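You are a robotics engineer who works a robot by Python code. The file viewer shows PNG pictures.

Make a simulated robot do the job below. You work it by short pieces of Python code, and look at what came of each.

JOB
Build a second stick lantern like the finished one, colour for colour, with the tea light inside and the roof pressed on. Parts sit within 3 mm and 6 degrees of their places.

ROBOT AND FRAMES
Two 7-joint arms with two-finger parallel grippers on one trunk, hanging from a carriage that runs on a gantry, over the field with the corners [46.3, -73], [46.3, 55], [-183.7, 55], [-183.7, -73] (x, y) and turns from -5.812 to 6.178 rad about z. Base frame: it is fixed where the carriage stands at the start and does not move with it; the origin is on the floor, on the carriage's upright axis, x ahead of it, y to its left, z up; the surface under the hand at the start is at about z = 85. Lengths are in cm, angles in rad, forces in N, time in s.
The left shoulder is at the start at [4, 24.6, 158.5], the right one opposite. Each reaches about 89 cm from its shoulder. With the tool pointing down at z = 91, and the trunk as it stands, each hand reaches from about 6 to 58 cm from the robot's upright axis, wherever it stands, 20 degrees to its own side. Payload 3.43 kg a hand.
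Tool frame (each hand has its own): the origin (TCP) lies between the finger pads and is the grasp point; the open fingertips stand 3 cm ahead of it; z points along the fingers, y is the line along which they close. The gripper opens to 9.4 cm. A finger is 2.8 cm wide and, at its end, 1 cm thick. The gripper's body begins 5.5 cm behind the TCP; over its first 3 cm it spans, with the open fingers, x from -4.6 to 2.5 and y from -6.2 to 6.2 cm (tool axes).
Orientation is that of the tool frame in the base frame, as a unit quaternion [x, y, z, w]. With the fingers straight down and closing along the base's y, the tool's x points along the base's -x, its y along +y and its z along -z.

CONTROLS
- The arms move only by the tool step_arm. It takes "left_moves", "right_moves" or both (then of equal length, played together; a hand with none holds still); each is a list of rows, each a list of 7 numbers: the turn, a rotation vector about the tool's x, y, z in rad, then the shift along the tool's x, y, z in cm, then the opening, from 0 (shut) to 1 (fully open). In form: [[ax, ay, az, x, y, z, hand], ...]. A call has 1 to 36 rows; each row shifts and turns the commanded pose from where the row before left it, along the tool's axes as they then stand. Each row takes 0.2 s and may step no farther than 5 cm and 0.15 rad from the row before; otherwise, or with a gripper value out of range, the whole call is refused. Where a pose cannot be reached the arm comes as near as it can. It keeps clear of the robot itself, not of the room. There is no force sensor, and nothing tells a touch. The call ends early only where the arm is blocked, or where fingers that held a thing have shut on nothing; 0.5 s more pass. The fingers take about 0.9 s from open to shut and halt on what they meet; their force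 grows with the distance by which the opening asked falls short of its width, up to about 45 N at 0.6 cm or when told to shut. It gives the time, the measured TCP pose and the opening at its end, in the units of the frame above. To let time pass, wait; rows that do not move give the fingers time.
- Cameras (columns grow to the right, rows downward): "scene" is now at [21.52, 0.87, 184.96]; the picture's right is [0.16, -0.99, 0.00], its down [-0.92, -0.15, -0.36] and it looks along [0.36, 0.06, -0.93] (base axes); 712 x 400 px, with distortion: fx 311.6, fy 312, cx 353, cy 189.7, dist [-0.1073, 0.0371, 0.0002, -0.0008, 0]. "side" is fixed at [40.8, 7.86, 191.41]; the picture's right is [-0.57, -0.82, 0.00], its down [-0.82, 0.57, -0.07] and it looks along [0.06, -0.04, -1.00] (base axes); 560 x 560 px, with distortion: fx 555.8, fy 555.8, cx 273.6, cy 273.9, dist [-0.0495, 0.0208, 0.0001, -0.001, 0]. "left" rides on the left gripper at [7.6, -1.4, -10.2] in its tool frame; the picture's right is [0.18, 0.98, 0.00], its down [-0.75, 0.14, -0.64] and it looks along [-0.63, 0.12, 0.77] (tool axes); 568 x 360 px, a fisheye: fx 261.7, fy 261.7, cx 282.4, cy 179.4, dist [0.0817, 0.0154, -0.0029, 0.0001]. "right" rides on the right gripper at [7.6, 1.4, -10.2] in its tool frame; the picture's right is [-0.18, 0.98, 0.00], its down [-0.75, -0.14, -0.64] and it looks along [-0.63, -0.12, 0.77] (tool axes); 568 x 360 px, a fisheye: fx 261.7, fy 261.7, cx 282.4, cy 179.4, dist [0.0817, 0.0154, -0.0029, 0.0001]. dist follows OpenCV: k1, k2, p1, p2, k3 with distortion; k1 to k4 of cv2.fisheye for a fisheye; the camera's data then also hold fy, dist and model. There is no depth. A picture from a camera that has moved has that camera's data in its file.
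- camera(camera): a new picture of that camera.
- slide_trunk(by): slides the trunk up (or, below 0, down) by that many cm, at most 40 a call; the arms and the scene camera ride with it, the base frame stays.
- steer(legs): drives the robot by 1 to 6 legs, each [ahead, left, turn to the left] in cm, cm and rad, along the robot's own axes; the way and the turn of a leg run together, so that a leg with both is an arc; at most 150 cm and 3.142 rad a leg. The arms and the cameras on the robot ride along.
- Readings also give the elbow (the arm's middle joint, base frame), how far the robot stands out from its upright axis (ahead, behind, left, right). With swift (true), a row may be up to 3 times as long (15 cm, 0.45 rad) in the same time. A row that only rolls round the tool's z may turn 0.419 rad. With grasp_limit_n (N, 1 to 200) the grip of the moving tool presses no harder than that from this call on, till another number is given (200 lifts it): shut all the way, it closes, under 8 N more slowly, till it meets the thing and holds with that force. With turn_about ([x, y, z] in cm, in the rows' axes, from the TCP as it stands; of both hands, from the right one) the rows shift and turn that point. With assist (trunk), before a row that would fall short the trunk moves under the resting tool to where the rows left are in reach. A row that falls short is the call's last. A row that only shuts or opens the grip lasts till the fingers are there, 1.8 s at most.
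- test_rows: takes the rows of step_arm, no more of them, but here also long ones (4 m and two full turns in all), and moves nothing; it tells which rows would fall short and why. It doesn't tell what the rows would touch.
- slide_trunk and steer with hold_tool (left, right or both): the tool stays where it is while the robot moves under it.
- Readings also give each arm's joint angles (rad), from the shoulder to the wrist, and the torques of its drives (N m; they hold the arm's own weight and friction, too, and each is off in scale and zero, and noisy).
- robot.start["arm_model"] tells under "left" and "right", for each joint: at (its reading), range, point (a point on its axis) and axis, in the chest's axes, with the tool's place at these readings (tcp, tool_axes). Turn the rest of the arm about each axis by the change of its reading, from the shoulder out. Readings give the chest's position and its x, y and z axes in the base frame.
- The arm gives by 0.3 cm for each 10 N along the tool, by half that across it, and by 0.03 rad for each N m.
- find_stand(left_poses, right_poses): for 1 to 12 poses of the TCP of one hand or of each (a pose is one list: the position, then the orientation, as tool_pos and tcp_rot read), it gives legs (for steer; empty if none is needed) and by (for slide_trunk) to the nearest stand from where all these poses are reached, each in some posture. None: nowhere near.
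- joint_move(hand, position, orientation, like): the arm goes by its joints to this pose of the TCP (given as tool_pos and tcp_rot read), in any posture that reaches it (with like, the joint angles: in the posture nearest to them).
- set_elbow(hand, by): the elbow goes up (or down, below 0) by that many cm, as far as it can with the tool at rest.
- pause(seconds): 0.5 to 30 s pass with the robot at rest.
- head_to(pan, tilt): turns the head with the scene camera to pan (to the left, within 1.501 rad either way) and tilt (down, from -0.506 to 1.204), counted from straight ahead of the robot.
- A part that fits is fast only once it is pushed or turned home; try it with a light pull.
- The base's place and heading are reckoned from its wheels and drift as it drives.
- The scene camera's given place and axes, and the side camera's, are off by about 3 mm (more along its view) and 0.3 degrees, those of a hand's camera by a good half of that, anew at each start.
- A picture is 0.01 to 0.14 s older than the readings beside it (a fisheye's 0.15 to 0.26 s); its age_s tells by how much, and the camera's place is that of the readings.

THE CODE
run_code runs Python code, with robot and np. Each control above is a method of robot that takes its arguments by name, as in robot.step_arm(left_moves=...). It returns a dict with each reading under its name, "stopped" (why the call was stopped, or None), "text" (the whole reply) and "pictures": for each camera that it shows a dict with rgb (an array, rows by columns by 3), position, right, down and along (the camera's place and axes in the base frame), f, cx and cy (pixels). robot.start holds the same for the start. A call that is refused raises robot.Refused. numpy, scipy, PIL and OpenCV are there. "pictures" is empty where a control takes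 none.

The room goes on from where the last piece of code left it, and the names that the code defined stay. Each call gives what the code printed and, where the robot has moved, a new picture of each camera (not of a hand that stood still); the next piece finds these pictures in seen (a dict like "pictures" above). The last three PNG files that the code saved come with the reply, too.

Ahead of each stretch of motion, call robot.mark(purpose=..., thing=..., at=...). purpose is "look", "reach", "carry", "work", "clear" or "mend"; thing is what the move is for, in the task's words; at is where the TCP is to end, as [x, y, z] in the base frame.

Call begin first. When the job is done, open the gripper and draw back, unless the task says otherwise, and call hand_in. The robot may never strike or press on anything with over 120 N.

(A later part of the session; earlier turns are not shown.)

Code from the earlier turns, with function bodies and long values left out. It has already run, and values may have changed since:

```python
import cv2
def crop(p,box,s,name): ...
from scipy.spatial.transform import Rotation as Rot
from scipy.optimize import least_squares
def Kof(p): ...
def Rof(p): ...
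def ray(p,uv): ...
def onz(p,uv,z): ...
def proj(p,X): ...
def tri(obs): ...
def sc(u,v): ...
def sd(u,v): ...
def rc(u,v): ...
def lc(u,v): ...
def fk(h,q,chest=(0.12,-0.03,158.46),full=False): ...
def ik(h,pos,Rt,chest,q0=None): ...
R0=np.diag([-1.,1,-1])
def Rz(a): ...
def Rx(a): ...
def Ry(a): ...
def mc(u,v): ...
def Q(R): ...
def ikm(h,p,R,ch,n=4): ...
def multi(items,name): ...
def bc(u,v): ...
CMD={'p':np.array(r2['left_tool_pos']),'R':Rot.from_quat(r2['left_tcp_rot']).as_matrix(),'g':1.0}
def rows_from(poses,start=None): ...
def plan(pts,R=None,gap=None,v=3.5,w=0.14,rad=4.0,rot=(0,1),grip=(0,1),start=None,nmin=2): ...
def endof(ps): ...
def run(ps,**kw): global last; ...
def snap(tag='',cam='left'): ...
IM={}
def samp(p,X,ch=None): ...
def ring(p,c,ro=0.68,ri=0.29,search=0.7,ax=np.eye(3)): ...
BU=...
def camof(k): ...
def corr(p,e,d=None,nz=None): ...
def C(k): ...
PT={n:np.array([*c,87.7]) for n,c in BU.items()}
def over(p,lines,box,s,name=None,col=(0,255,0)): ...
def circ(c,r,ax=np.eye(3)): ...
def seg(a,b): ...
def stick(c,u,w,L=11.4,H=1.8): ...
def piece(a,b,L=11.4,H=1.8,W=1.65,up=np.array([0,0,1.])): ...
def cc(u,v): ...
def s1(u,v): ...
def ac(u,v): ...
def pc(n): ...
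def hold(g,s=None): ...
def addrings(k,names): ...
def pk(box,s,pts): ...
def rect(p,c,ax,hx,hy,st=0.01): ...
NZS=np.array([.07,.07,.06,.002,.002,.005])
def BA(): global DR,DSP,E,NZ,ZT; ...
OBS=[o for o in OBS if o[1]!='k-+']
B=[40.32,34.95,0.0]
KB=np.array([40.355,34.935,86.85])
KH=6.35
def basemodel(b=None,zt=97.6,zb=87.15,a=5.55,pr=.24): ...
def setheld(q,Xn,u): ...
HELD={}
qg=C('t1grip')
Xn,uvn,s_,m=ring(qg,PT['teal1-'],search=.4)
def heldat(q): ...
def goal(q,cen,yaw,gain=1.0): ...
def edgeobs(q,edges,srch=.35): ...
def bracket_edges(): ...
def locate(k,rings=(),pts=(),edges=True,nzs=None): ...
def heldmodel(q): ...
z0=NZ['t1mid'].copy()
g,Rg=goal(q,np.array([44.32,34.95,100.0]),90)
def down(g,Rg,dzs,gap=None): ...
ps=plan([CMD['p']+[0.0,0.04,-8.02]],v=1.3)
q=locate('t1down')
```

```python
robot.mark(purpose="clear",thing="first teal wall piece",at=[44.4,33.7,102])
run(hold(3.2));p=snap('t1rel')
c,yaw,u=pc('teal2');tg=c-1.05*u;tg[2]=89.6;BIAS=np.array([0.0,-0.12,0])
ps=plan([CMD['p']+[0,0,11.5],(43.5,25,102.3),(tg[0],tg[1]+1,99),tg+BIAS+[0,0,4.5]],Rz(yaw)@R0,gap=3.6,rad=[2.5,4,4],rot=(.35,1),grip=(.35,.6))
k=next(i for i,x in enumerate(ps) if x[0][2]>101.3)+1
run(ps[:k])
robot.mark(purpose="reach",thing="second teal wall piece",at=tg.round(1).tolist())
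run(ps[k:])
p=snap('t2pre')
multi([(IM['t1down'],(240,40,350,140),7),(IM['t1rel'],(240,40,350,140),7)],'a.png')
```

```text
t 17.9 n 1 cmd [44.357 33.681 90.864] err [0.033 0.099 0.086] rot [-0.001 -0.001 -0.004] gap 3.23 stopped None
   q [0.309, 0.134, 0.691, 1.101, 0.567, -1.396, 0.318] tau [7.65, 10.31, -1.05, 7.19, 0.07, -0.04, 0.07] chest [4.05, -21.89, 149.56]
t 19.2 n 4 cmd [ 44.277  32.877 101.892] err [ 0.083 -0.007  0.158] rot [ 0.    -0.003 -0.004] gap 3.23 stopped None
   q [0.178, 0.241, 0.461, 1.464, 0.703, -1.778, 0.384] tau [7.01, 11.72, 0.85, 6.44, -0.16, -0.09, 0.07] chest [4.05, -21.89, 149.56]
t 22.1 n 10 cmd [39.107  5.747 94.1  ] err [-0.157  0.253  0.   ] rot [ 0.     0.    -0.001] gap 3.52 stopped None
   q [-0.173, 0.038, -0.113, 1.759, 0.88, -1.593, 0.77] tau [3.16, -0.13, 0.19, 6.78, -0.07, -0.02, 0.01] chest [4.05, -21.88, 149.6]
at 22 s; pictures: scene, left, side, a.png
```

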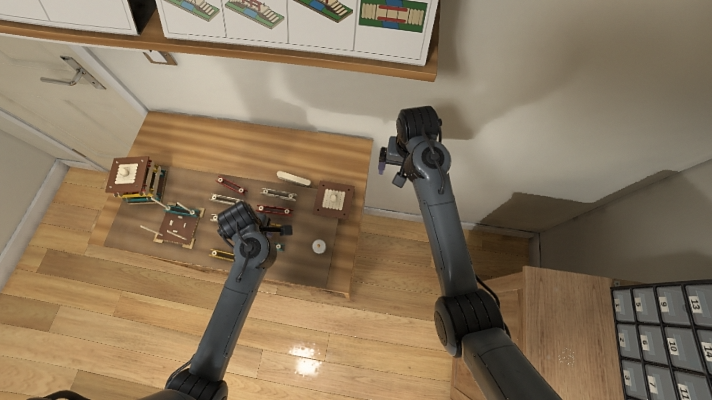

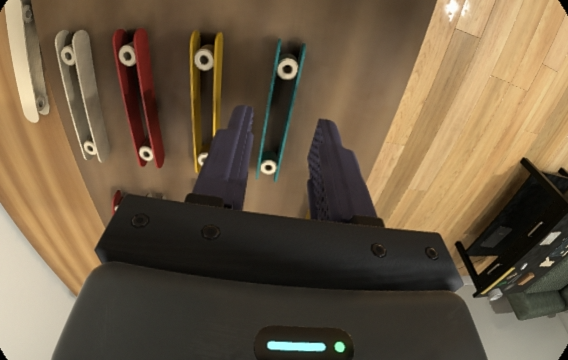

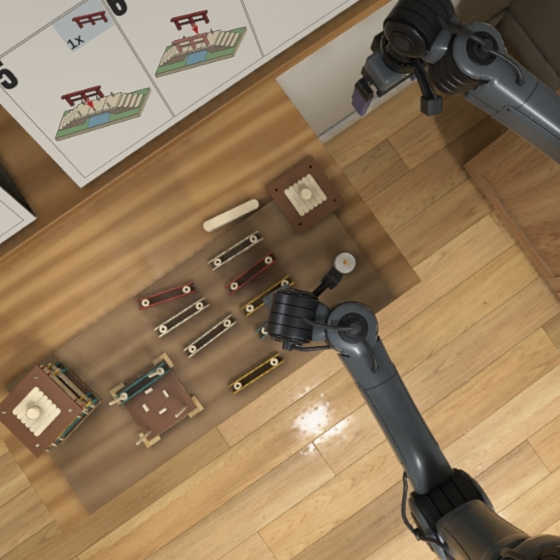

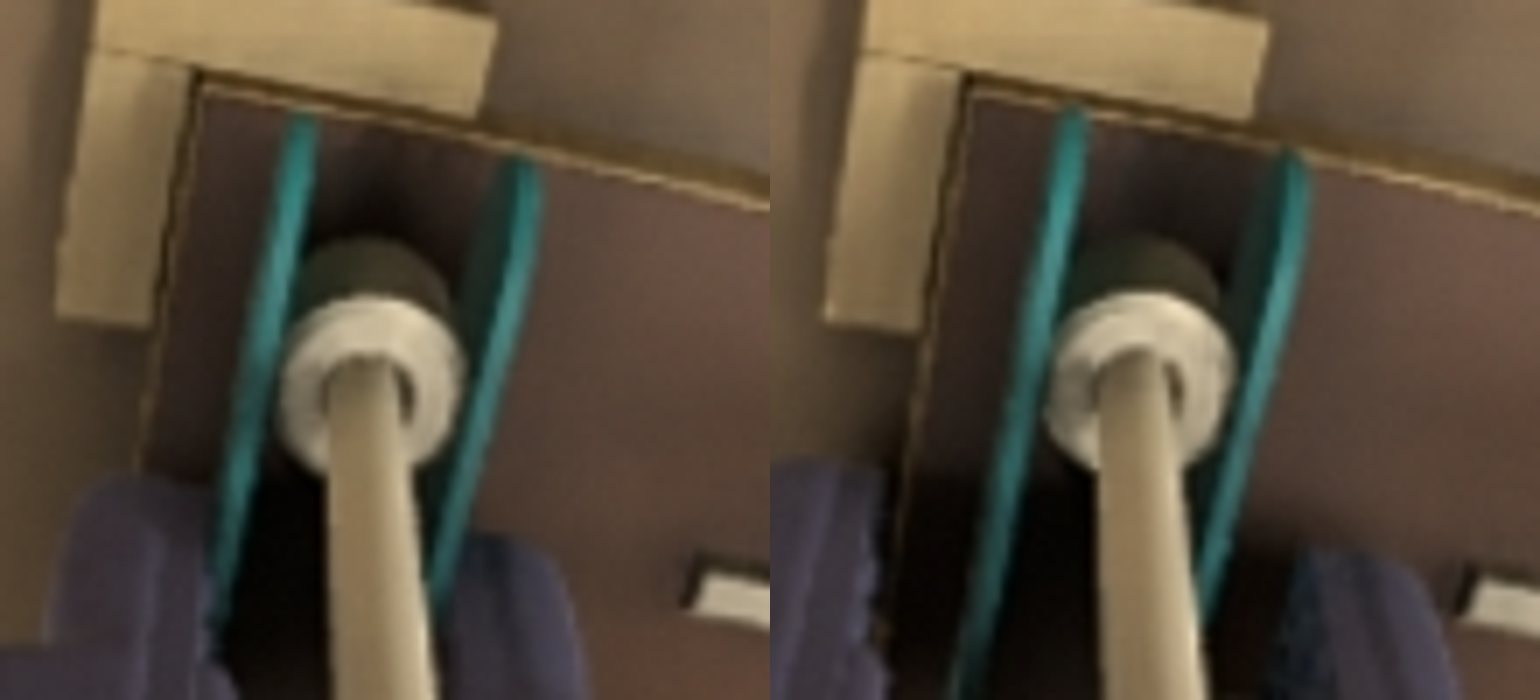

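```python
H1={k:v.copy() for k,v in HELD.items()}
LOOSE=[n for n in BU if not n.startswith('teal1')]
def grab(name,tag,shift=0.0,deeper=0.0):
    """shift: move the grip toward the piece's middle, from the first grip"""
    global LOOSE
    q=locate(tag+'pre',LOOSE,edges=False)
    HELD.update(n=H1['n']-shift*H1['u'],u=H1['u'].copy())
    a=ring(q,PT[name+'+'],search=.4)[0];b=ring(q,PT[name+'-'],search=.4)[0];print('seen vs map',a-PT[name+'+'],b-PT[name+'-'])
    c,yaw,u=pc(name);g,Rg=goal(q,c,yaw);print('grip at',g);g[2]=89.6-deeper
    assert np.linalg.norm((g-CMD['p'])[:2])<.8
    ps=plan([g],Rg,v=2.5);run(ps+hold(0,endof(ps)),grasp_limit_n=16)
    assert 1.5<last['left_finger_gap']<1.8
    LOOSE=[n for n in LOOSE if not n.startswith(name)]
    snap(tag+'grip');q=locate(tag+'grip',LOOSE,edges=False)
    Xn,uv,s,m=ring(q,PT[name+'-'],search=.4);print('near ring',Xn-PT[name+'-'],uv,s,m)
    HELD['n']=Rof(q).T@(Xn-q['position']);HELD['uv']=uv;print(HELD)
def recheck(q):
    c,u=heldat(q);Xn,uv,s,m=ring(q,c-4*u,search=.4);print('ring moved in hand',Xn-(c-4*u),uv-HELD['uv'],s)
    Xf,uvf,s,m=ring(q,c+4*u,search=.2);print('far ring',Xf-(c+4*u),s,m)
grab('teal2','t2')
robot.mark(purpose="carry",thing="second teal wall piece",at=[36.3,33.9,90.8])
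CEN=np.array([36.25,34.9,100.0])
g,Rg=goal(C('t2grip'),CEN,90);print(g)
ps=plan([CMD['p']+[0,0,6],(37.5,18,102.4),(g[0],g[1]-3,102.4),g],Rg,rad=[3.5,5,2],rot=(.15,.8))
print(robot.test_rows(left_moves=rows_from(ps))['text'])
run(ps)
snap('t2hov');q=locate('t2hov',['red1+','wA+','wB+']);goal(q,CEN,90);recheck(q)
over(q,basemodel()+heldmodel(q),(100,0,350,235),6,'a.png')
```

```text
locate t2pre 0 edges ['wC+', 'wC-', 'red2+', 'red2-', 'yel2-', 'teal2+', 'teal2-'] nz [-0.075 -0.028 -0.008] [-1.157  0.759  1.792] rms 0.48
seen vs map [-0.004  0.012  0.   ] [ 0.016 -0.019  0.   ]
held centre [38.993  6.908 92.22 ] off [-0.154 -0.008  4.472] yaw off -0.06 pitch -0.05
grip at [39.262  5.756 89.628]
t 25.3 n 4 cmd [39.262  5.756 89.6  ] err [0.018 0.084 0.08 ] rot [ 0.     0.    -0.005] gap 1.65 stopped None
   q [-0.141, -0.106, 0.033, 1.616, 0.794, -1.429, 0.693] tau [3.87, -1.5, -1.09, 6.91, -0.06, 0.06, 0.04] chest [4.05, -21.89, 149.6]
locate t2grip 0 edges ['wC+', 'wC-', 'red2+', 'red2-', 'yel2+', 'yel2-'] nz [-0.103  0.114  0.004] [1.613 1.902 4.163] rms 0.57
near ring [ 0.051 -0.003  0.   ] [292.857  94.381] [0.658 0.295 0.062] 0.9164676070213318
{'n': array([ 0.515, -4.188, 12.543]), 'u': array([-0.185,  0.752,  0.633]), 'uv': array([292.857,  94.381])}
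held centre [39.197  6.912 87.742] off [  2.947 -27.988 -12.258] yaw off -2.17 pitch -0.08
[ 36.359  33.747 101.858]
every row is in reach
t 28.2 n 12 cmd [ 36.359  33.747 101.858] err [-0.059  0.133  0.092] rot [ 0.003  0.003 -0.001] gap 1.65 stopped None
   q [-0.007, 0.211, 0.56, 1.651, 0.768, -1.831, 0.25] tau [4.48, 11.67, 1.47, 6.8, 0.0, 0.05, 0.02] chest [4.04, -21.89, 149.6]
locate t2hov 37 edges [] nz [-0.02   0.152 -0.019] [2.39  0.471 2.174] rms 0.3
held centre [36.182 34.93  99.915] off [-0.068  0.03  -0.085] yaw off 0.02 pitch 0.15
ring moved in hand [0.021 0.012 0.   ] [-0.478  0.153] [0.649 0.293 0.072]
far ring [-0.413  0.01   0.   ] [-0.905 -1.954  0.786] 0.43539944291114807
at 28 s; pictures: scene, left, side, a.png
```

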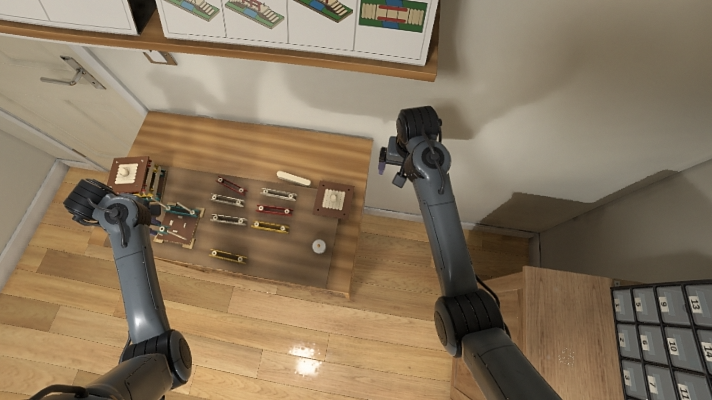

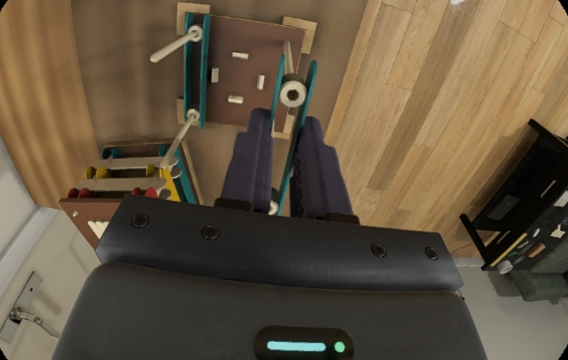

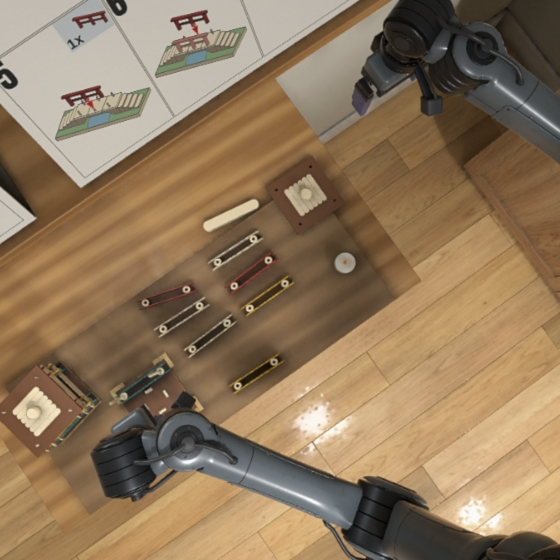

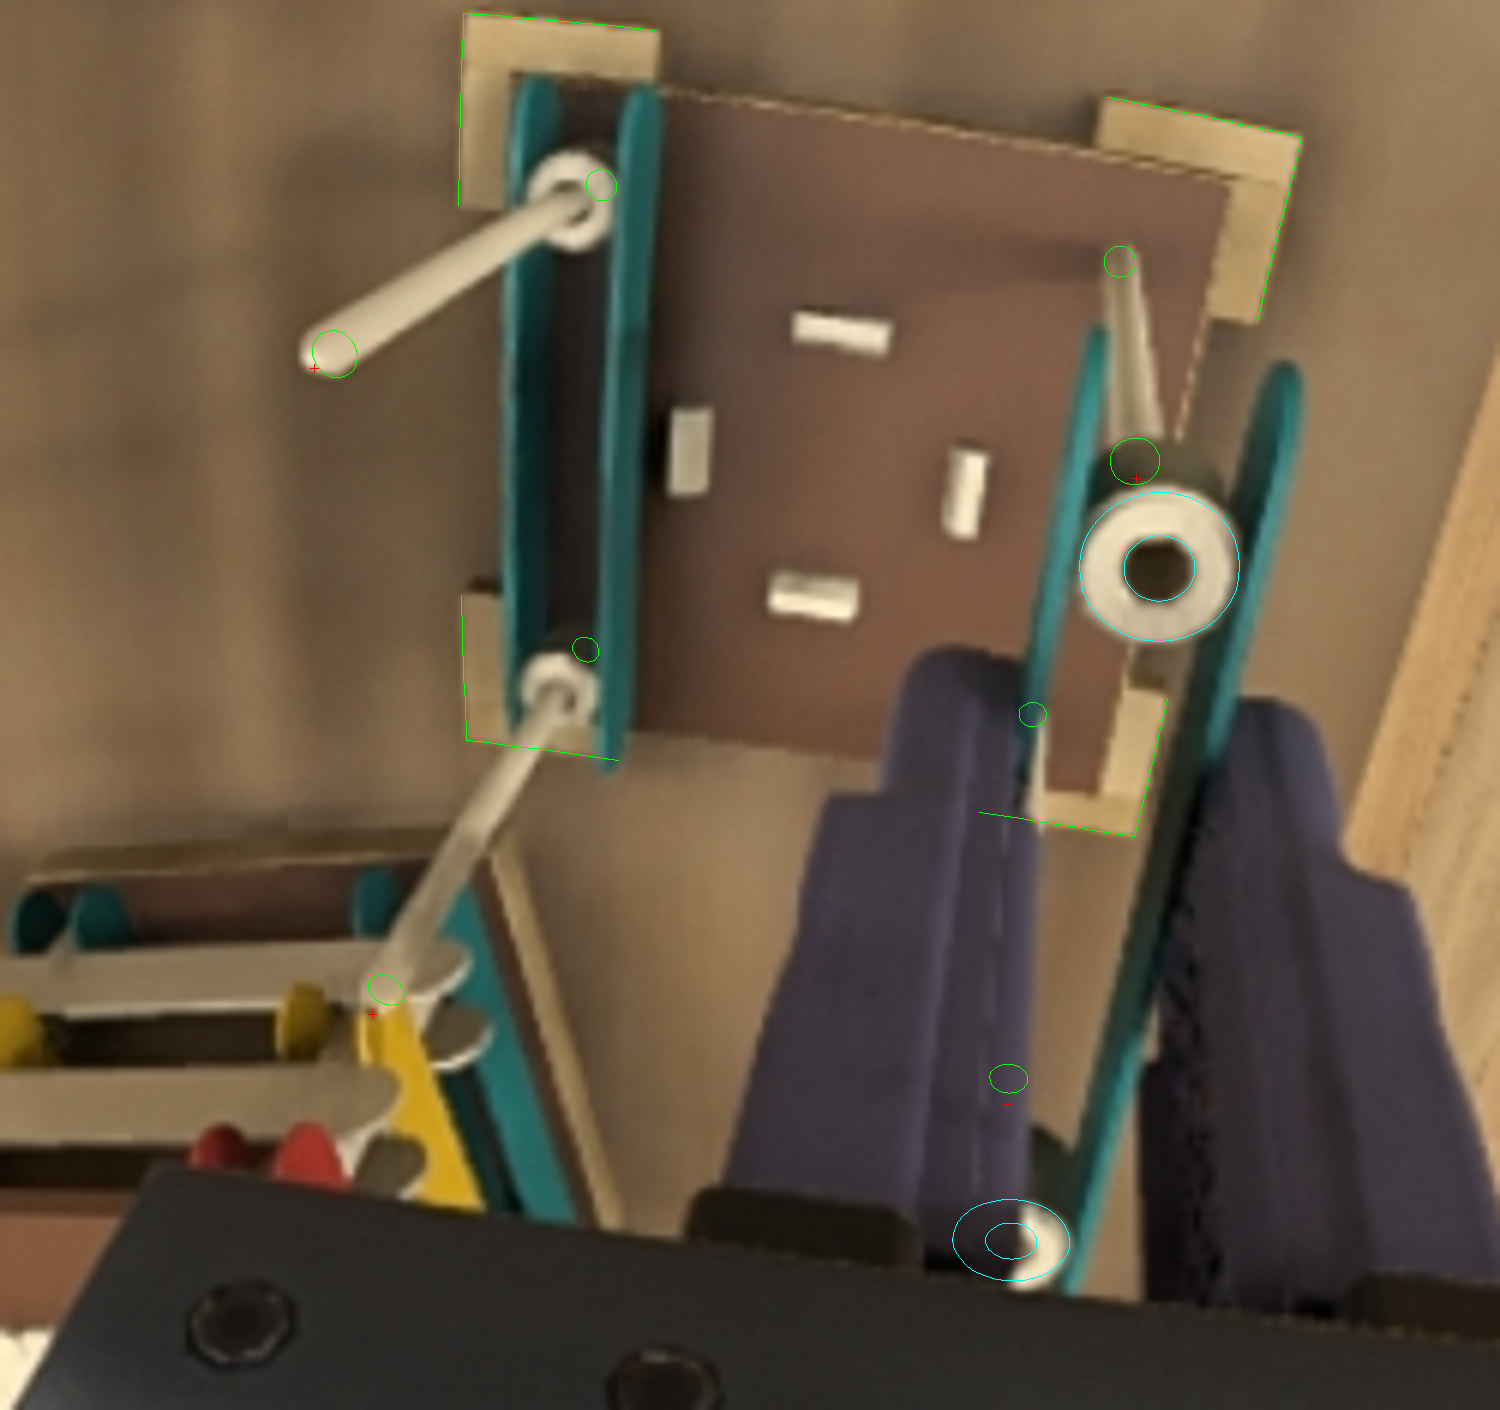

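```python
B=[40.32,34.91,0]
def handshift(k0,k1):
    """picture shift of the held piece's two ends between two pictures"""
    q=C(k0);c,u=heldat(q);out=[]
    for s in(-1,1):
        uv=proj(q,c+s*4*u);x,y=np.round(uv).astype(int);h=12 if s<0 else 8
        T=IM[k0]['rgb'][y-h:y+h+1,x-h:x+h+1].min(-1).astype(np.float32);I=IM[k1]['rgb'][y-h-8:y+h+9,x-h-8:x+h+9].min(-1).astype(np.float32)
        M=cv2.matchTemplate(I,T,cv2.TM_CCOEFF_NORMED);i,j=np.unravel_index(M.argmax(),M.shape);out.append((int(j-8),int(i-8),round(float(M.max()),2)))
    print('shift in hand',out);return all(abs(a)<=2 and abs(b)<=2 and m>.4 for a,b,m in out)
def thread(tag,cen,yaw,ztop):
    q=C(tag+'hov');g,Rg=goal(q,np.array([*cen,100.0]),yaw);g[2]=min(g[2],CMD['p'][2]+.05);
    zoff=heldat(q)[0][2]-CMD['p'][2]
    run(down(g,Rg,[.2,.45,.75,1.1,1.6,2.2]))
    snap(tag+'in');q=locate(tag+'in');goal(q,np.array([*cen,97.8]),yaw)
    if not handshift(tag+'hov',tag+'in'): print('CHECK');return False
    run(plan([[g[0],g[1],ztop-zoff]],v=1.5))
    snap(tag+'down');q=locate(tag+'down');goal(q,np.array([*cen,ztop]),yaw);return True
ok=thread('t2',(36.29,34.91),90,88.92)
k='t2down' if ok else 't2in';q=C(k);over(q,basemodel()+heldmodel(q),(40,0,400,235),4,'a.png')
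```

```text
held centre [36.182 34.93  99.915] off [-0.108  0.02  -0.085] yaw off 0.02 pitch 0.15
t 29.8 n 6 cmd [36.466 33.727 99.708] err [0.014 0.133 0.212] rot [ 0.003  0.003 -0.   ] gap 1.65 stopped None
   q [0.021, 0.176, 0.586, 1.593, 0.761, -1.763, 0.222] tau [4.97, 10.1, 1.04, 6.98, 0.09, 0.07, 0.01] chest [4.05, -21.89, 149.6]
locate t2in 38 edges [] nz [-0.092  0.007  0.081] [1.36  1.752 0.833] rms 0.66
held centre [36.367 35.    97.959] off [0.077 0.09  0.159] yaw off 0.14 pitch 0.1
shift in hand [(0, 0, 0.99), (0, 0, 1.0)]
t 31.9 n 8 cmd [36.466 33.727 90.863] err [-0.046  0.153 -0.003] rot [ 0.003  0.003 -0.   ] gap 1.65 stopped None
   q [0.155, 0.056, 0.777, 1.326, 0.665, -1.452, 0.134] tau [5.78, 9.15, -0.82, 6.94, -0.05, 0.11, -0.01] chest [4.05, -21.89, 149.6]
locate t2down 22 edges [] nz [-0.078  0.062  0.021] [0.873 1.019 2.113] rms 0.14
held centre [36.413 35.029 88.988] off [0.123 0.119 0.068] yaw off 0.01 pitch 0.1
at 32 s; pictures: scene, left, side, a.png
```

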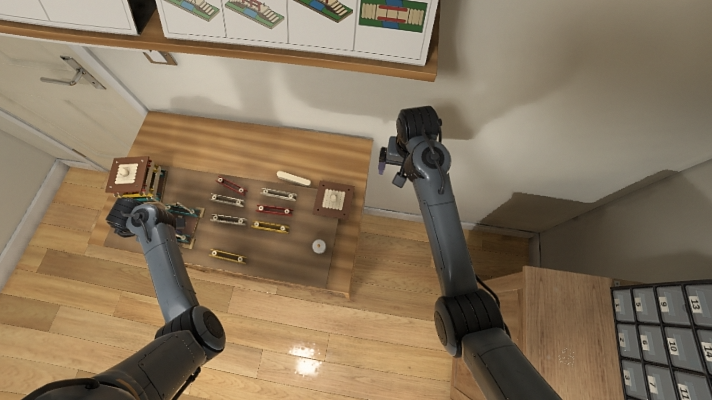

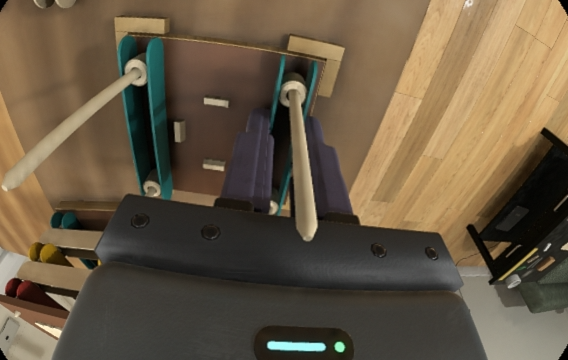

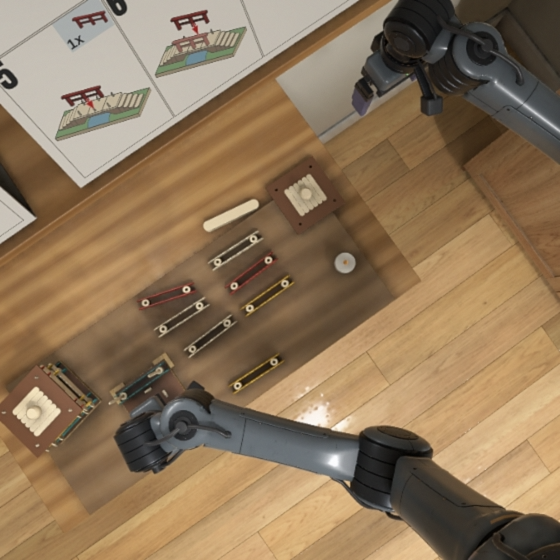

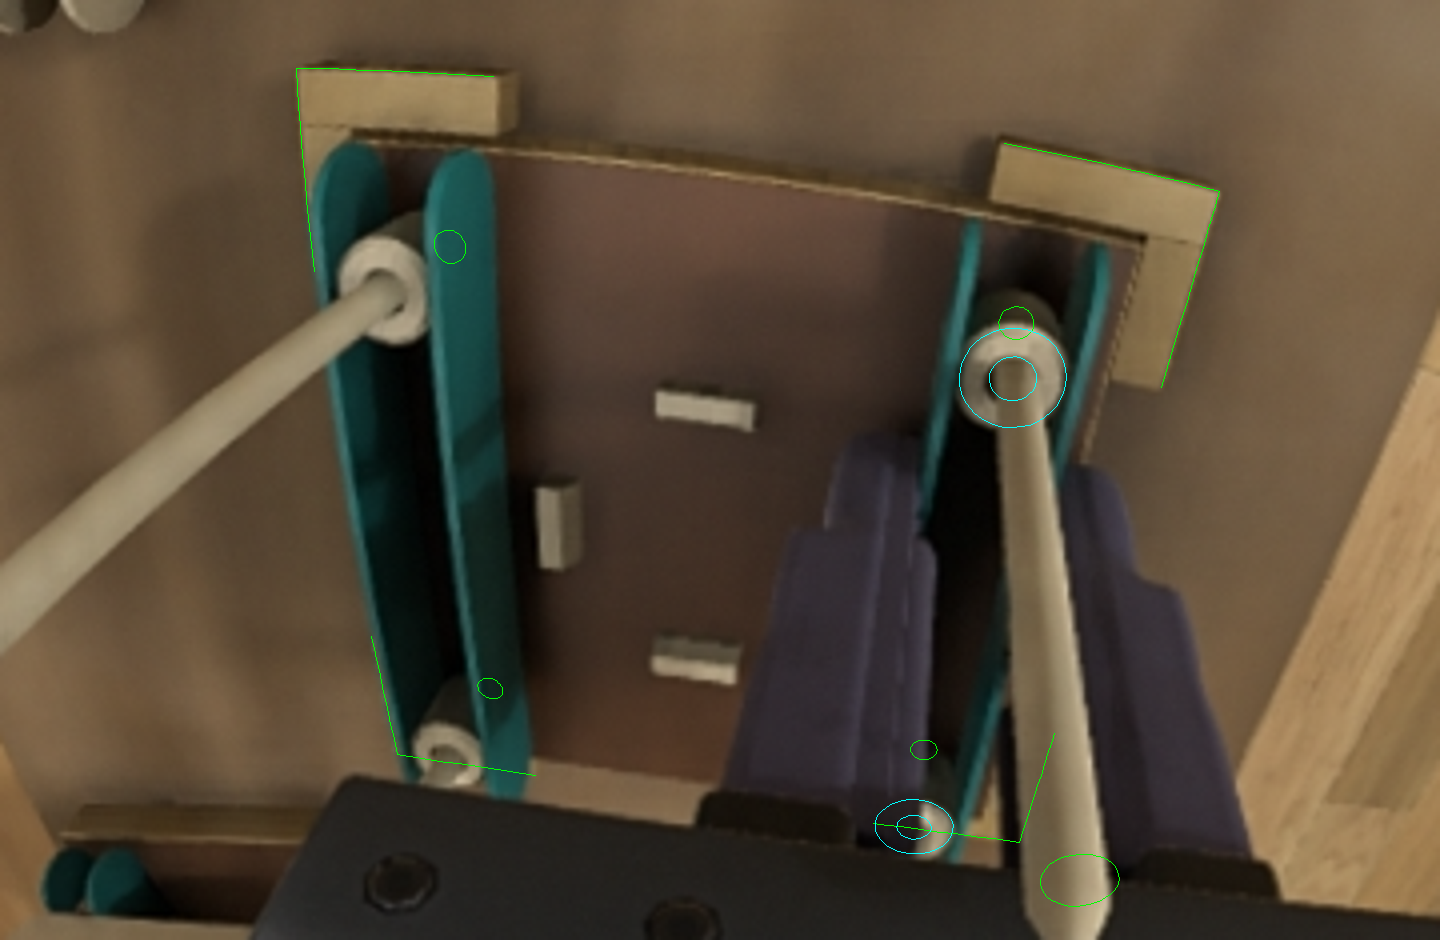

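```python
q=C('t2down')
print('stubs',onz(q,pk((40,0),4,[(657,391),(755,402),(754,432),(655,415),(652,657),(739,665),(736,685),(651,677),(535,487),(560,487),(563,568),(541,567)]),87.65))
print('tea',tri([(C('side0'),pk((255,145),5,[(1525-1075,589)])[0]),(C('scene0'),sc(1154,603))]))
robot.mark(purpose="clear",thing="second teal wall piece",at=[36.4,33,102])
RT=Ry(-6.5)@R0
tg=np.array([41.05-.28,-8.65,89.7])
h=hold(3.2)
ps=h+plan([CMD['p']+[0,0,11.5],(37,25,102.3),(tg[0]-.3,tg[1]+1.5,100),tg+[0,0,5.5]],RT,gap=6.0,rad=[2.5,4,4],rot=(.3,.95),grip=(.3,.7),start=endof(h))
print(robot.test_rows(left_moves=rows_from(ps))['text'])
k=next(i for i,x in enumerate(ps) if x[0][2]>101.3)+1
run(ps[:k])
robot.mark(purpose="reach",thing="tea light",at=tg.round(1).tolist())
run(ps[k:])
p=snap('teapre');crop(p,(150,0,450,230),5,'a.png')
```

```text
stubs [[41.117 32.518 87.65 ]
 [39.72  32.484 87.65 ]
 [39.698 32.947 87.65 ]
 [41.135 32.892 87.65 ]
 [41.143 37.256 87.65 ]
 [39.676 37.166 87.65 ]
 [39.708 37.599 87.65 ]
 [41.164 37.686 87.65 ]
 [42.979 34.323 87.65 ]
 [42.581 34.268 87.65 ]
 [42.594 35.724 87.65 ]
 [42.961 35.761 87.65 ]]
tea (array([41.04 , -8.633, 87.203]), [array([-0.05,  0.07]), array([ 0.05, -0.01])])
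every row is in reach
t 33.6 n 5 cmd [ 36.488  33.367 101.391] err [ 0.082 -0.047  0.219] rot [ 0.  0. -0.] gap 3.23 stopped None
   q [-0.009, 0.216, 0.532, 1.642, 0.829, -1.829, 0.215] tau [4.64, 10.69, 1.53, 6.9, -0.1, -0.09, -0.04] chest [4.05, -21.9, 149.58]
t 36.9 n 15 cmd [40.77 -8.65 95.2 ] err [0.01 0.28 0.03] rot [ 0.006  0.003 -0.004] gap 5.97 stopped None
   q [-0.152, 0.113, -0.464, 1.799, 0.374, -1.511, 0.098] tau [3.21, -3.08, 0.25, 7.68, 0.03, 0.22, 0.02] chest [4.05, -21.89, 149.59]
at 37 s; pictures: scene, left, side, a.png
```

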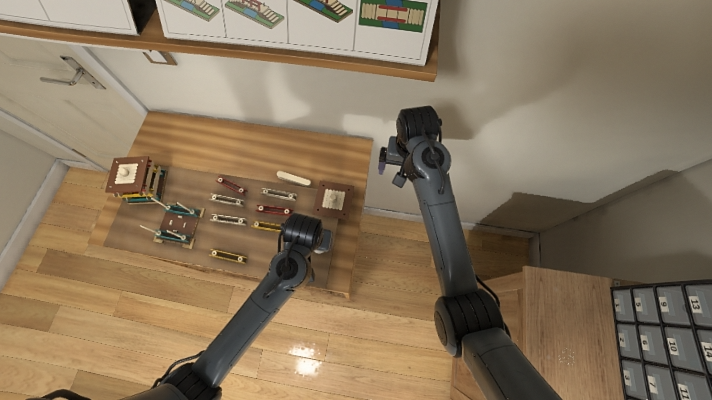

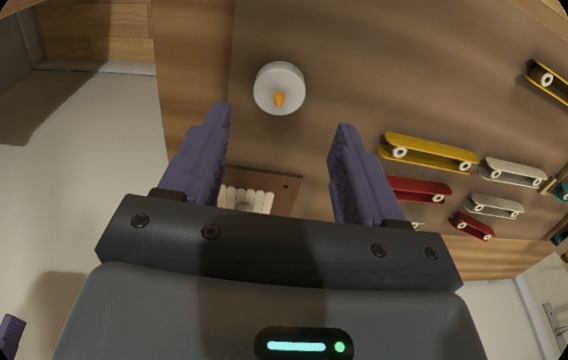

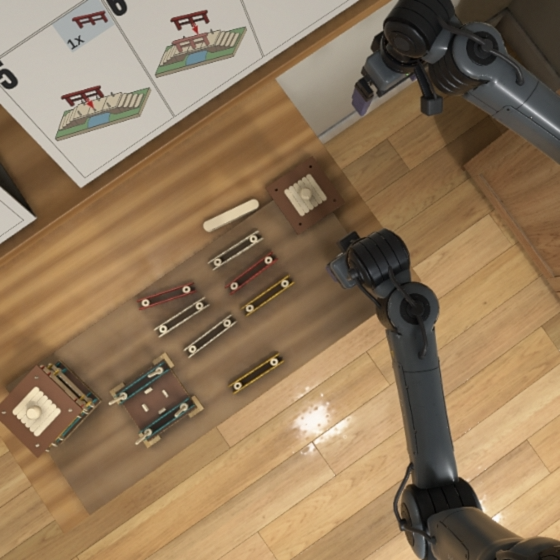

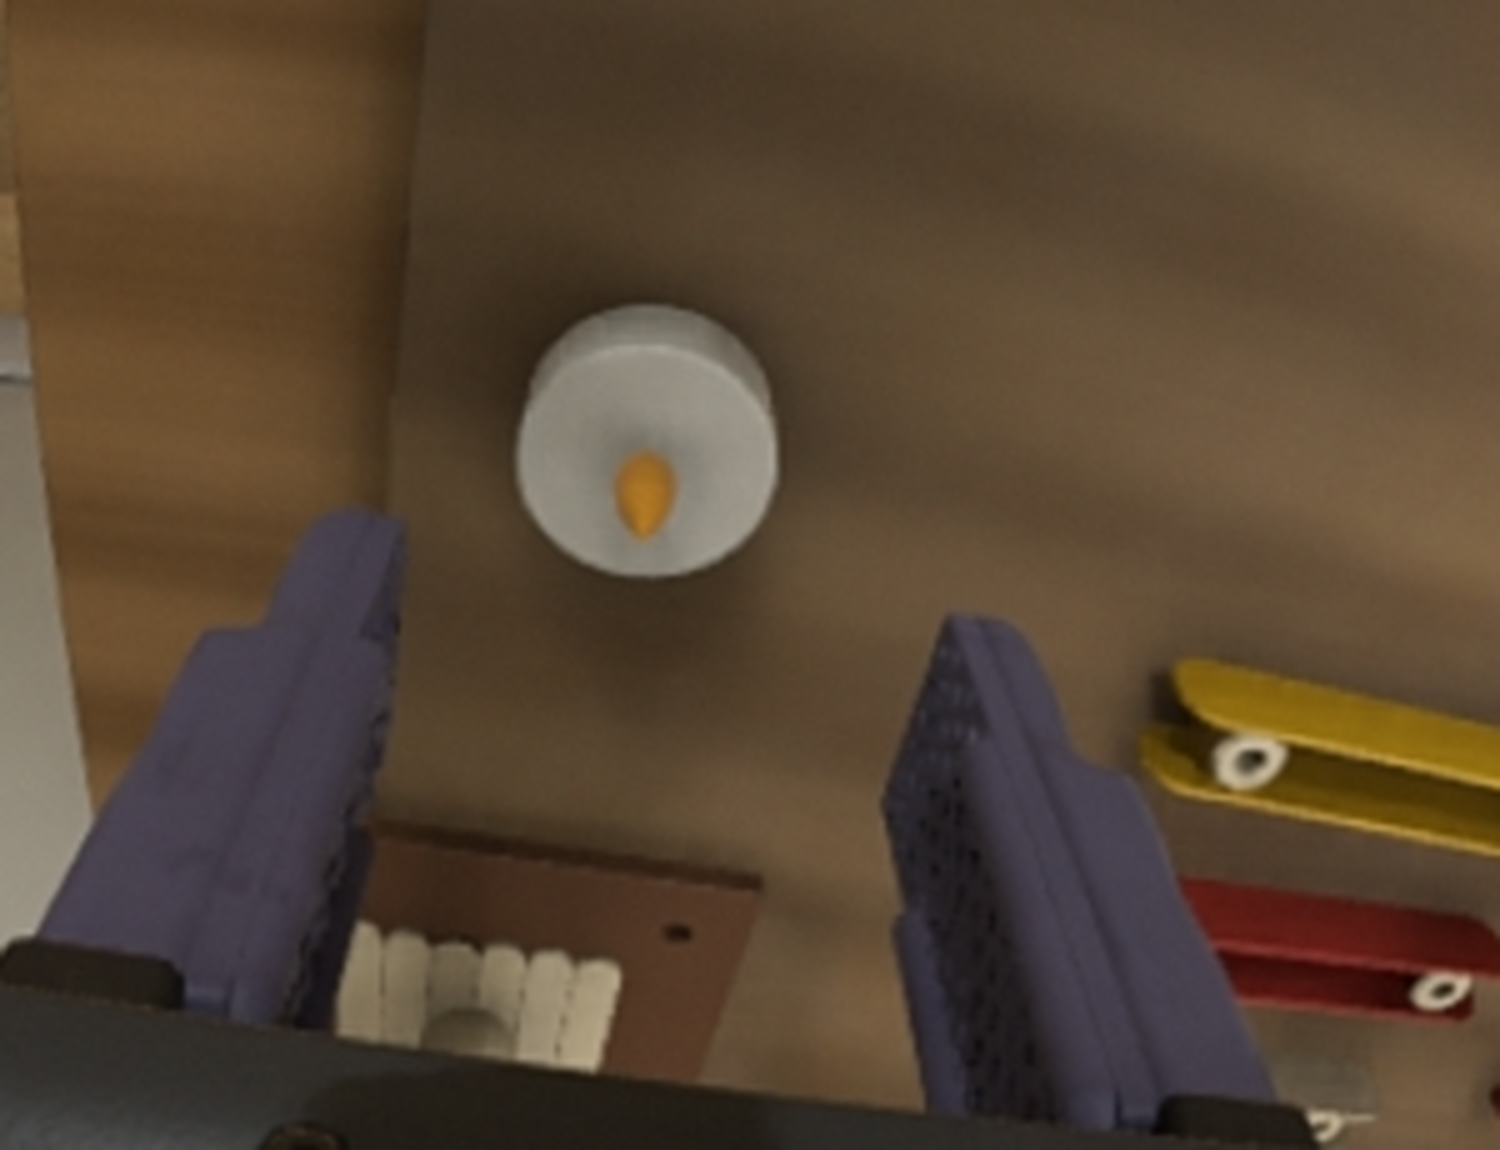

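```python
q=locate('teapre',LOOSE,edges=False)
def fitcirc(X):
    s=least_squares(lambda a:np.linalg.norm(X[:,:2]-a[:2],axis=1)-a[2],[*X[:,:2].mean(0),2]);return s.x
top=pk((150,0),5,[(516,455),(648,578),(780,462),(648,344),(553,540),(742,543),(555,378),(742,381)])
for z in (87.3,87.5,87.75,88): print(z,fitcirc(onz(q,top,z)),onz(C('side0'),pk((255,145),5,[(450,589)]),z),onz(C('side0'),pk((255,145),5,[(397,589),(504,589)]),z).ptp(0) if 0 else np.linalg.norm(np.diff(onz(C('side0'),pk((255,145),5,[(397,589),(504,589)]),z),axis=0)))
print('bottom near edge',onz(q,pk((150,0),5,[(650,303)]),85.93))
Rc=CMD['R'];print('cam in cmd tool',Rc.T@(q['position']-CMD['p']))
for k in ('t1grip','t1hov','t1in','t1down','t2pre','t2grip','t2hov','t2in','t2down','teapre'):
    p=IM[k];Rc=p['cmd']['R'];qq=C(k);Rm=Rot.from_quat(p['r']['left_tcp_rot']).as_matrix()
    n=qq['position']+Rof(qq)@(H1['n']+3*H1['u'])
    print(k,'vs cmd',Rc.T@(n-p['cmd']['p']),'vs reading',Rm.T@(n-p['r']['left_tool_pos']),Rc.T@Rof(qq)@H1['u'])
multi([(seen['side'],(315,215,425,325),8),(seen['scene'],(270,200,350,280),8)],'a.png')
```

```text
locate teapre 0 edges ['wA+', 'wA-', 'wB+', 'wB-', 'yel1-', 'red2+', 'yel2+', 'yel2-'] nz [ 0.025 -0.024  0.135] [ 3.276 -2.233 -1.954] rms 0.58
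87.3 [41.254 -8.464  1.938] [41.045 -8.633 87.3  ] 4.035893784234547
87.5 [41.149 -8.478  1.916] [41.045 -8.602 87.5  ] 4.028135343582776
87.75 [41.018 -8.494  1.889] [41.044 -8.562 87.75 ] 4.018437292768058
88 [40.888 -8.511  1.861] [41.044 -8.522 88.   ] 4.008739241953337
bottom near edge [39.256 -8.81  85.93 ]
cam in cmd tool [  7.521  -0.991 -10.525]
t1grip vs cmd [-0.242  0.074  1.852] vs reading [-0.053  0.09   1.822] [-1.     0.003 -0.   ]
t1hov vs cmd [-0.309  0.034  1.883] vs reading [-0.186  0.007  1.851] [-1.    -0.007  0.001]
t1in vs cmd [-0.2    0.047  1.688] vs reading [-0.163  0.124  1.723] [-1.    -0.002  0.   ]
t1down vs cmd [-0.209  0.074  1.722] vs reading [-0.112  0.111  1.807] [-1.    -0.002  0.003]
t2pre vs cmd [-0.156  0.159  1.879] vs reading [ 0.091 -0.007  1.879] [-1.    -0.001  0.001]
t2grip vs cmd [-0.164  0.079  1.731] vs reading [-0.079  0.093  1.811] [-1.    -0.001  0.001]
t2hov vs cmd [-0.193  0.146  1.82 ] vs reading [-0.054  0.082  1.913] [-1.    -0.    -0.003]
t2in vs cmd [-0.283  0.066  1.625] vs reading [-0.144  0.075  1.838] [-1.     0.002 -0.002]
t2down vs cmd [-0.312  0.022  1.752] vs reading [-0.154 -0.028  1.749] [-1.    -0.    -0.002]
teapre vs cmd [-0.18   0.42   1.642] vs reading [-0.171  0.132  1.671] [-1.    -0.006  0.001]
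at 37 s; pictures: a.png
```

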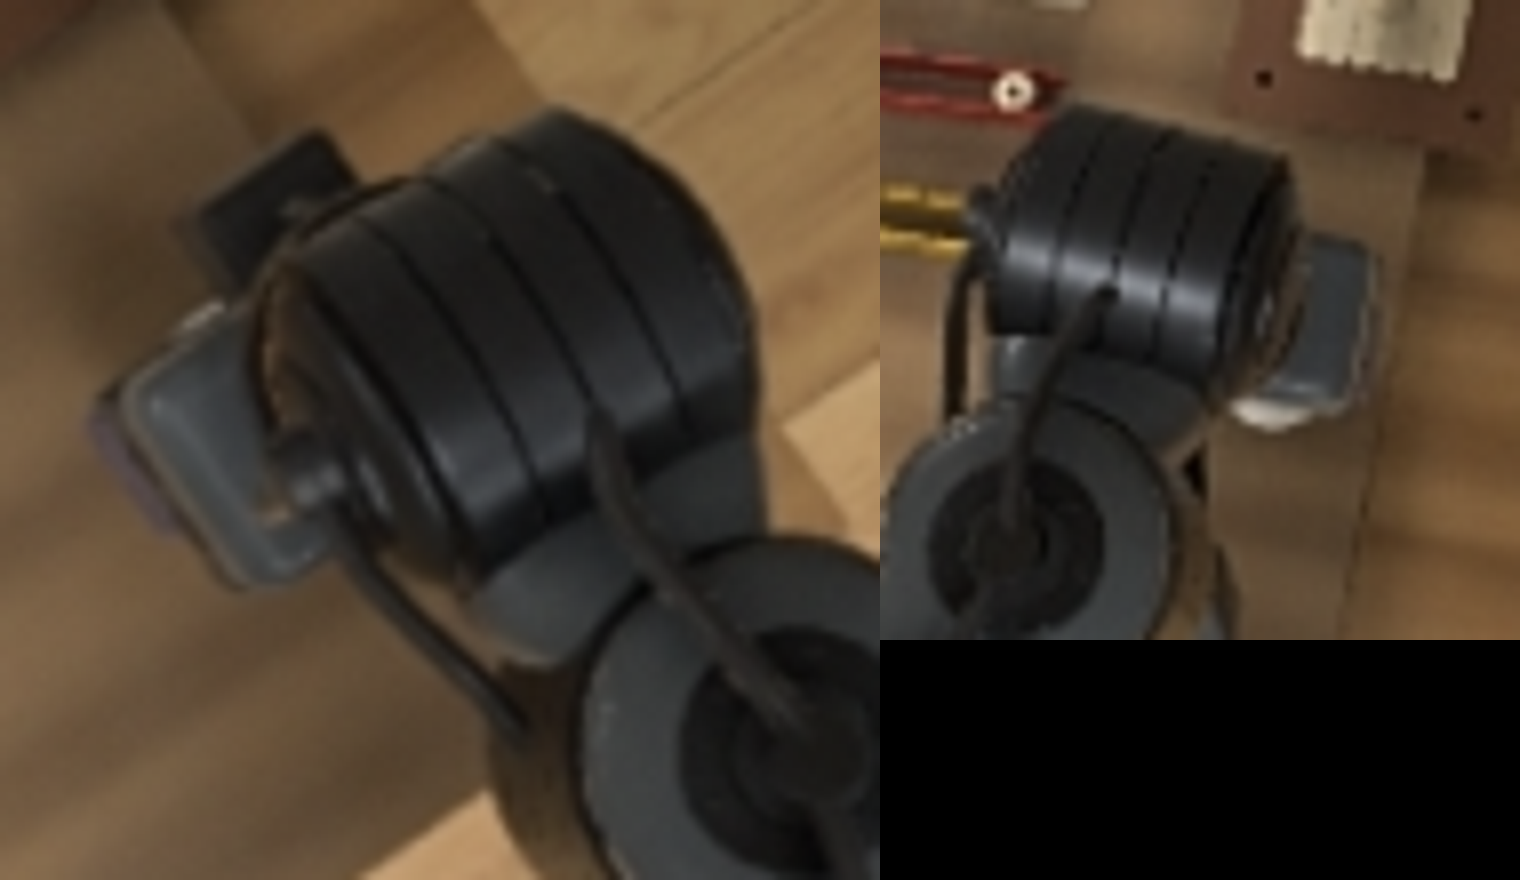

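```python
ps=plan([(41.05,-8.83,89.76)],R0,v=2.5,rot=(0,.8));run(ps+hold(0,endof(ps)),grasp_limit_n=14)
p=snap('teagrip');q=locate('teagrip',LOOSE,edges=False)
def disc(q,c,r,arcs=((0,360),),srch=.35,sign=-1):
    from scipy.ndimage import gaussian_filter1d as gf
    X=[];t=np.arange(r-srch,r+srch,.01)
    for a0,a1 in arcs:
        for a in np.radians(np.arange(a0,a1,5)):
            d=np.array([np.cos(a),np.sin(a),0]);I=samp(q,np.array(c)+t[:,None]*d).mean(-1);X.append(np.array(c)+t[np.argmax(sign*gf(I,3,order=1))]*d)
    X=np.array(X);s=least_squares(lambda a:np.linalg.norm(X[:,:2]-a[:2],axis=1)-a[2],[c[0],c[1],r],loss='cauchy',f_scale=.02);return s.x,np.median(np.abs(s.fun))
d,e=disc(q,(41.1,-8.5,87.6),1.9);print(d,e)
over(q,[circ((d[0],d[1],87.6),d[2]),circ((d[0],d[1],85.95),d[2])],(200,60,380,220),7,'a.png')
```

```text
t 40.1 n 5 cmd [41.05 -8.83 89.76] err [-0.08  0.22  0.16] rot [-0.     0.002 -0.004] gap 3.63 stopped None
   q [-0.106, 0.007, -0.368, 1.576, 0.318, -1.473, 0.045] tau [3.8, -3.89, -0.24, 7.12, -0.02, -0.04, 0.02] chest [4.05, -21.89, 149.59]
locate teagrip 0 edges ['wB-', 'red2+', 'yel2+', 'yel2-'] nz [ 0.043 -0.079 -0.047] [-1.816  0.235 -3.409] rms 0.64
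[41.095 -8.666  1.926] 0.01745248865441451
at 40 s; pictures: scene, left, side, a.png
```

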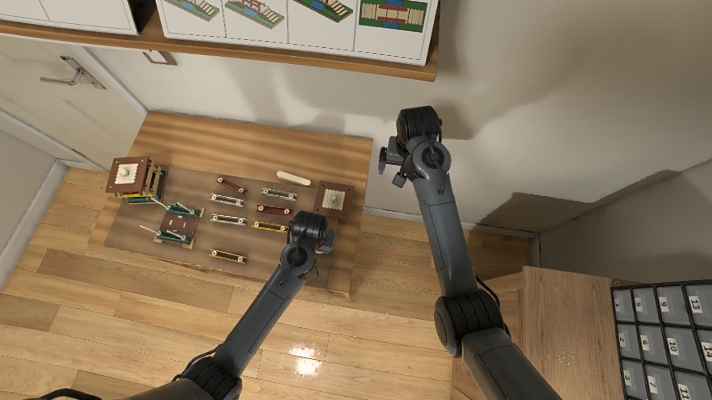

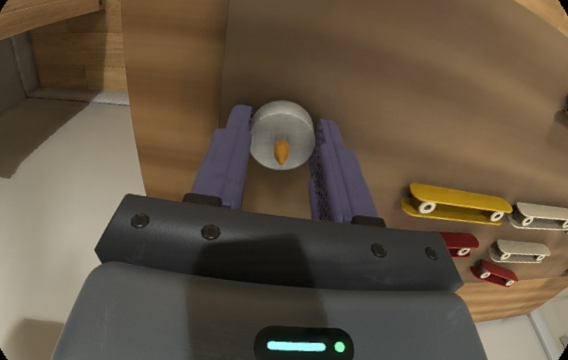

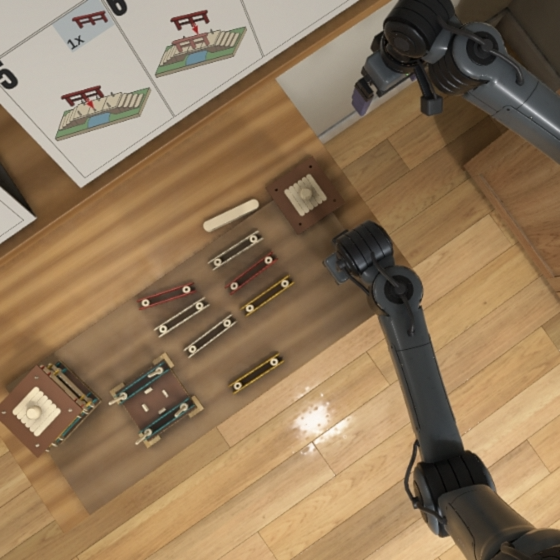

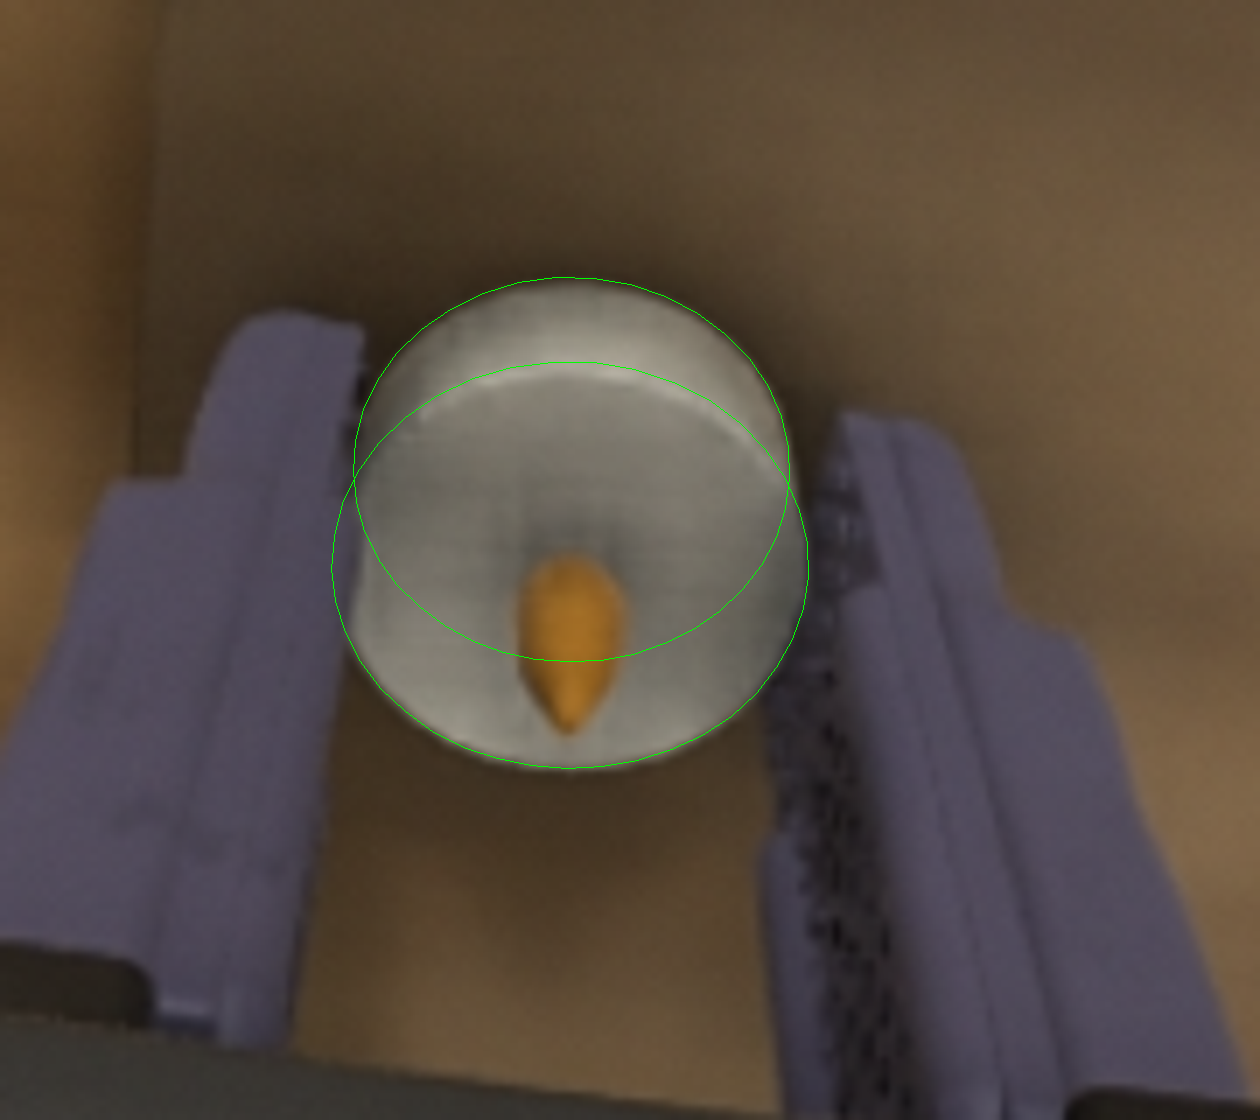

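```python
TEA=Rof(q).T@(np.array([d[0],d[1],87.6])-q['position']);off=np.array([d[0],d[1],87.6])-CMD['p'];print(off)
robot.mark(purpose="carry",thing="tea light",at=[40.3,34.9,91.0])
run(plan([(41.05,-8.8,95.5),(40.3,20,96),(40.3,34.85,96),(40.3,34.85,92.6)],R0,rad=[4,4,3]))
snap('teahov');q=locate('teahov',LOOSE);c=q['position']+Rof(q)@TEA;print(c,disc(q,c,1.9))
def stubs(b,z=87.75):
    L=[]
    for a in(0,90,180,270):
        v=[Rz(a)@np.array(x)+[b[0],b[1],z] for x in[(2.15,-.72,0),(2.55,-.72,0),(2.55,.72,0),(2.15,.72,0),(2.15,-.72,0)]];L.append(np.array(v))
    return L
B=[40.37,34.97,0]
over(q,basemodel()+stubs(B)+[(circ(c,1.92),(0,255,255))],(160,0,420,235),6,'a.png')
```

```text
[ 0.045  0.164 -2.16 ]
t 43.7 n 16 cmd [40.3  34.85 92.6 ] err [ 0.07  0.3  -0.06] rot [-0.002  0.004 -0.004] gap 3.63 stopped None
   q [0.145, 0.143, 0.773, 1.302, 0.003, -1.51, -0.794] tau [5.53, 10.23, -0.24, 7.43, 0.14, -0.01, 0.11] chest [4.05, -21.89, 149.59]
locate teahov 25 edges ['red1-', 'wA-', 'wB+', 'wB-', 'wC+'] nz [ 0.064 -0.119  0.008] [-2.098 -0.572  0.694] rms 0.3
[40.386 35.102 90.369] (array([40.394, 35.097,  1.928]), np.float64(0.025573295714635735))
at 44 s; pictures: scene, left, side, a.png
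```

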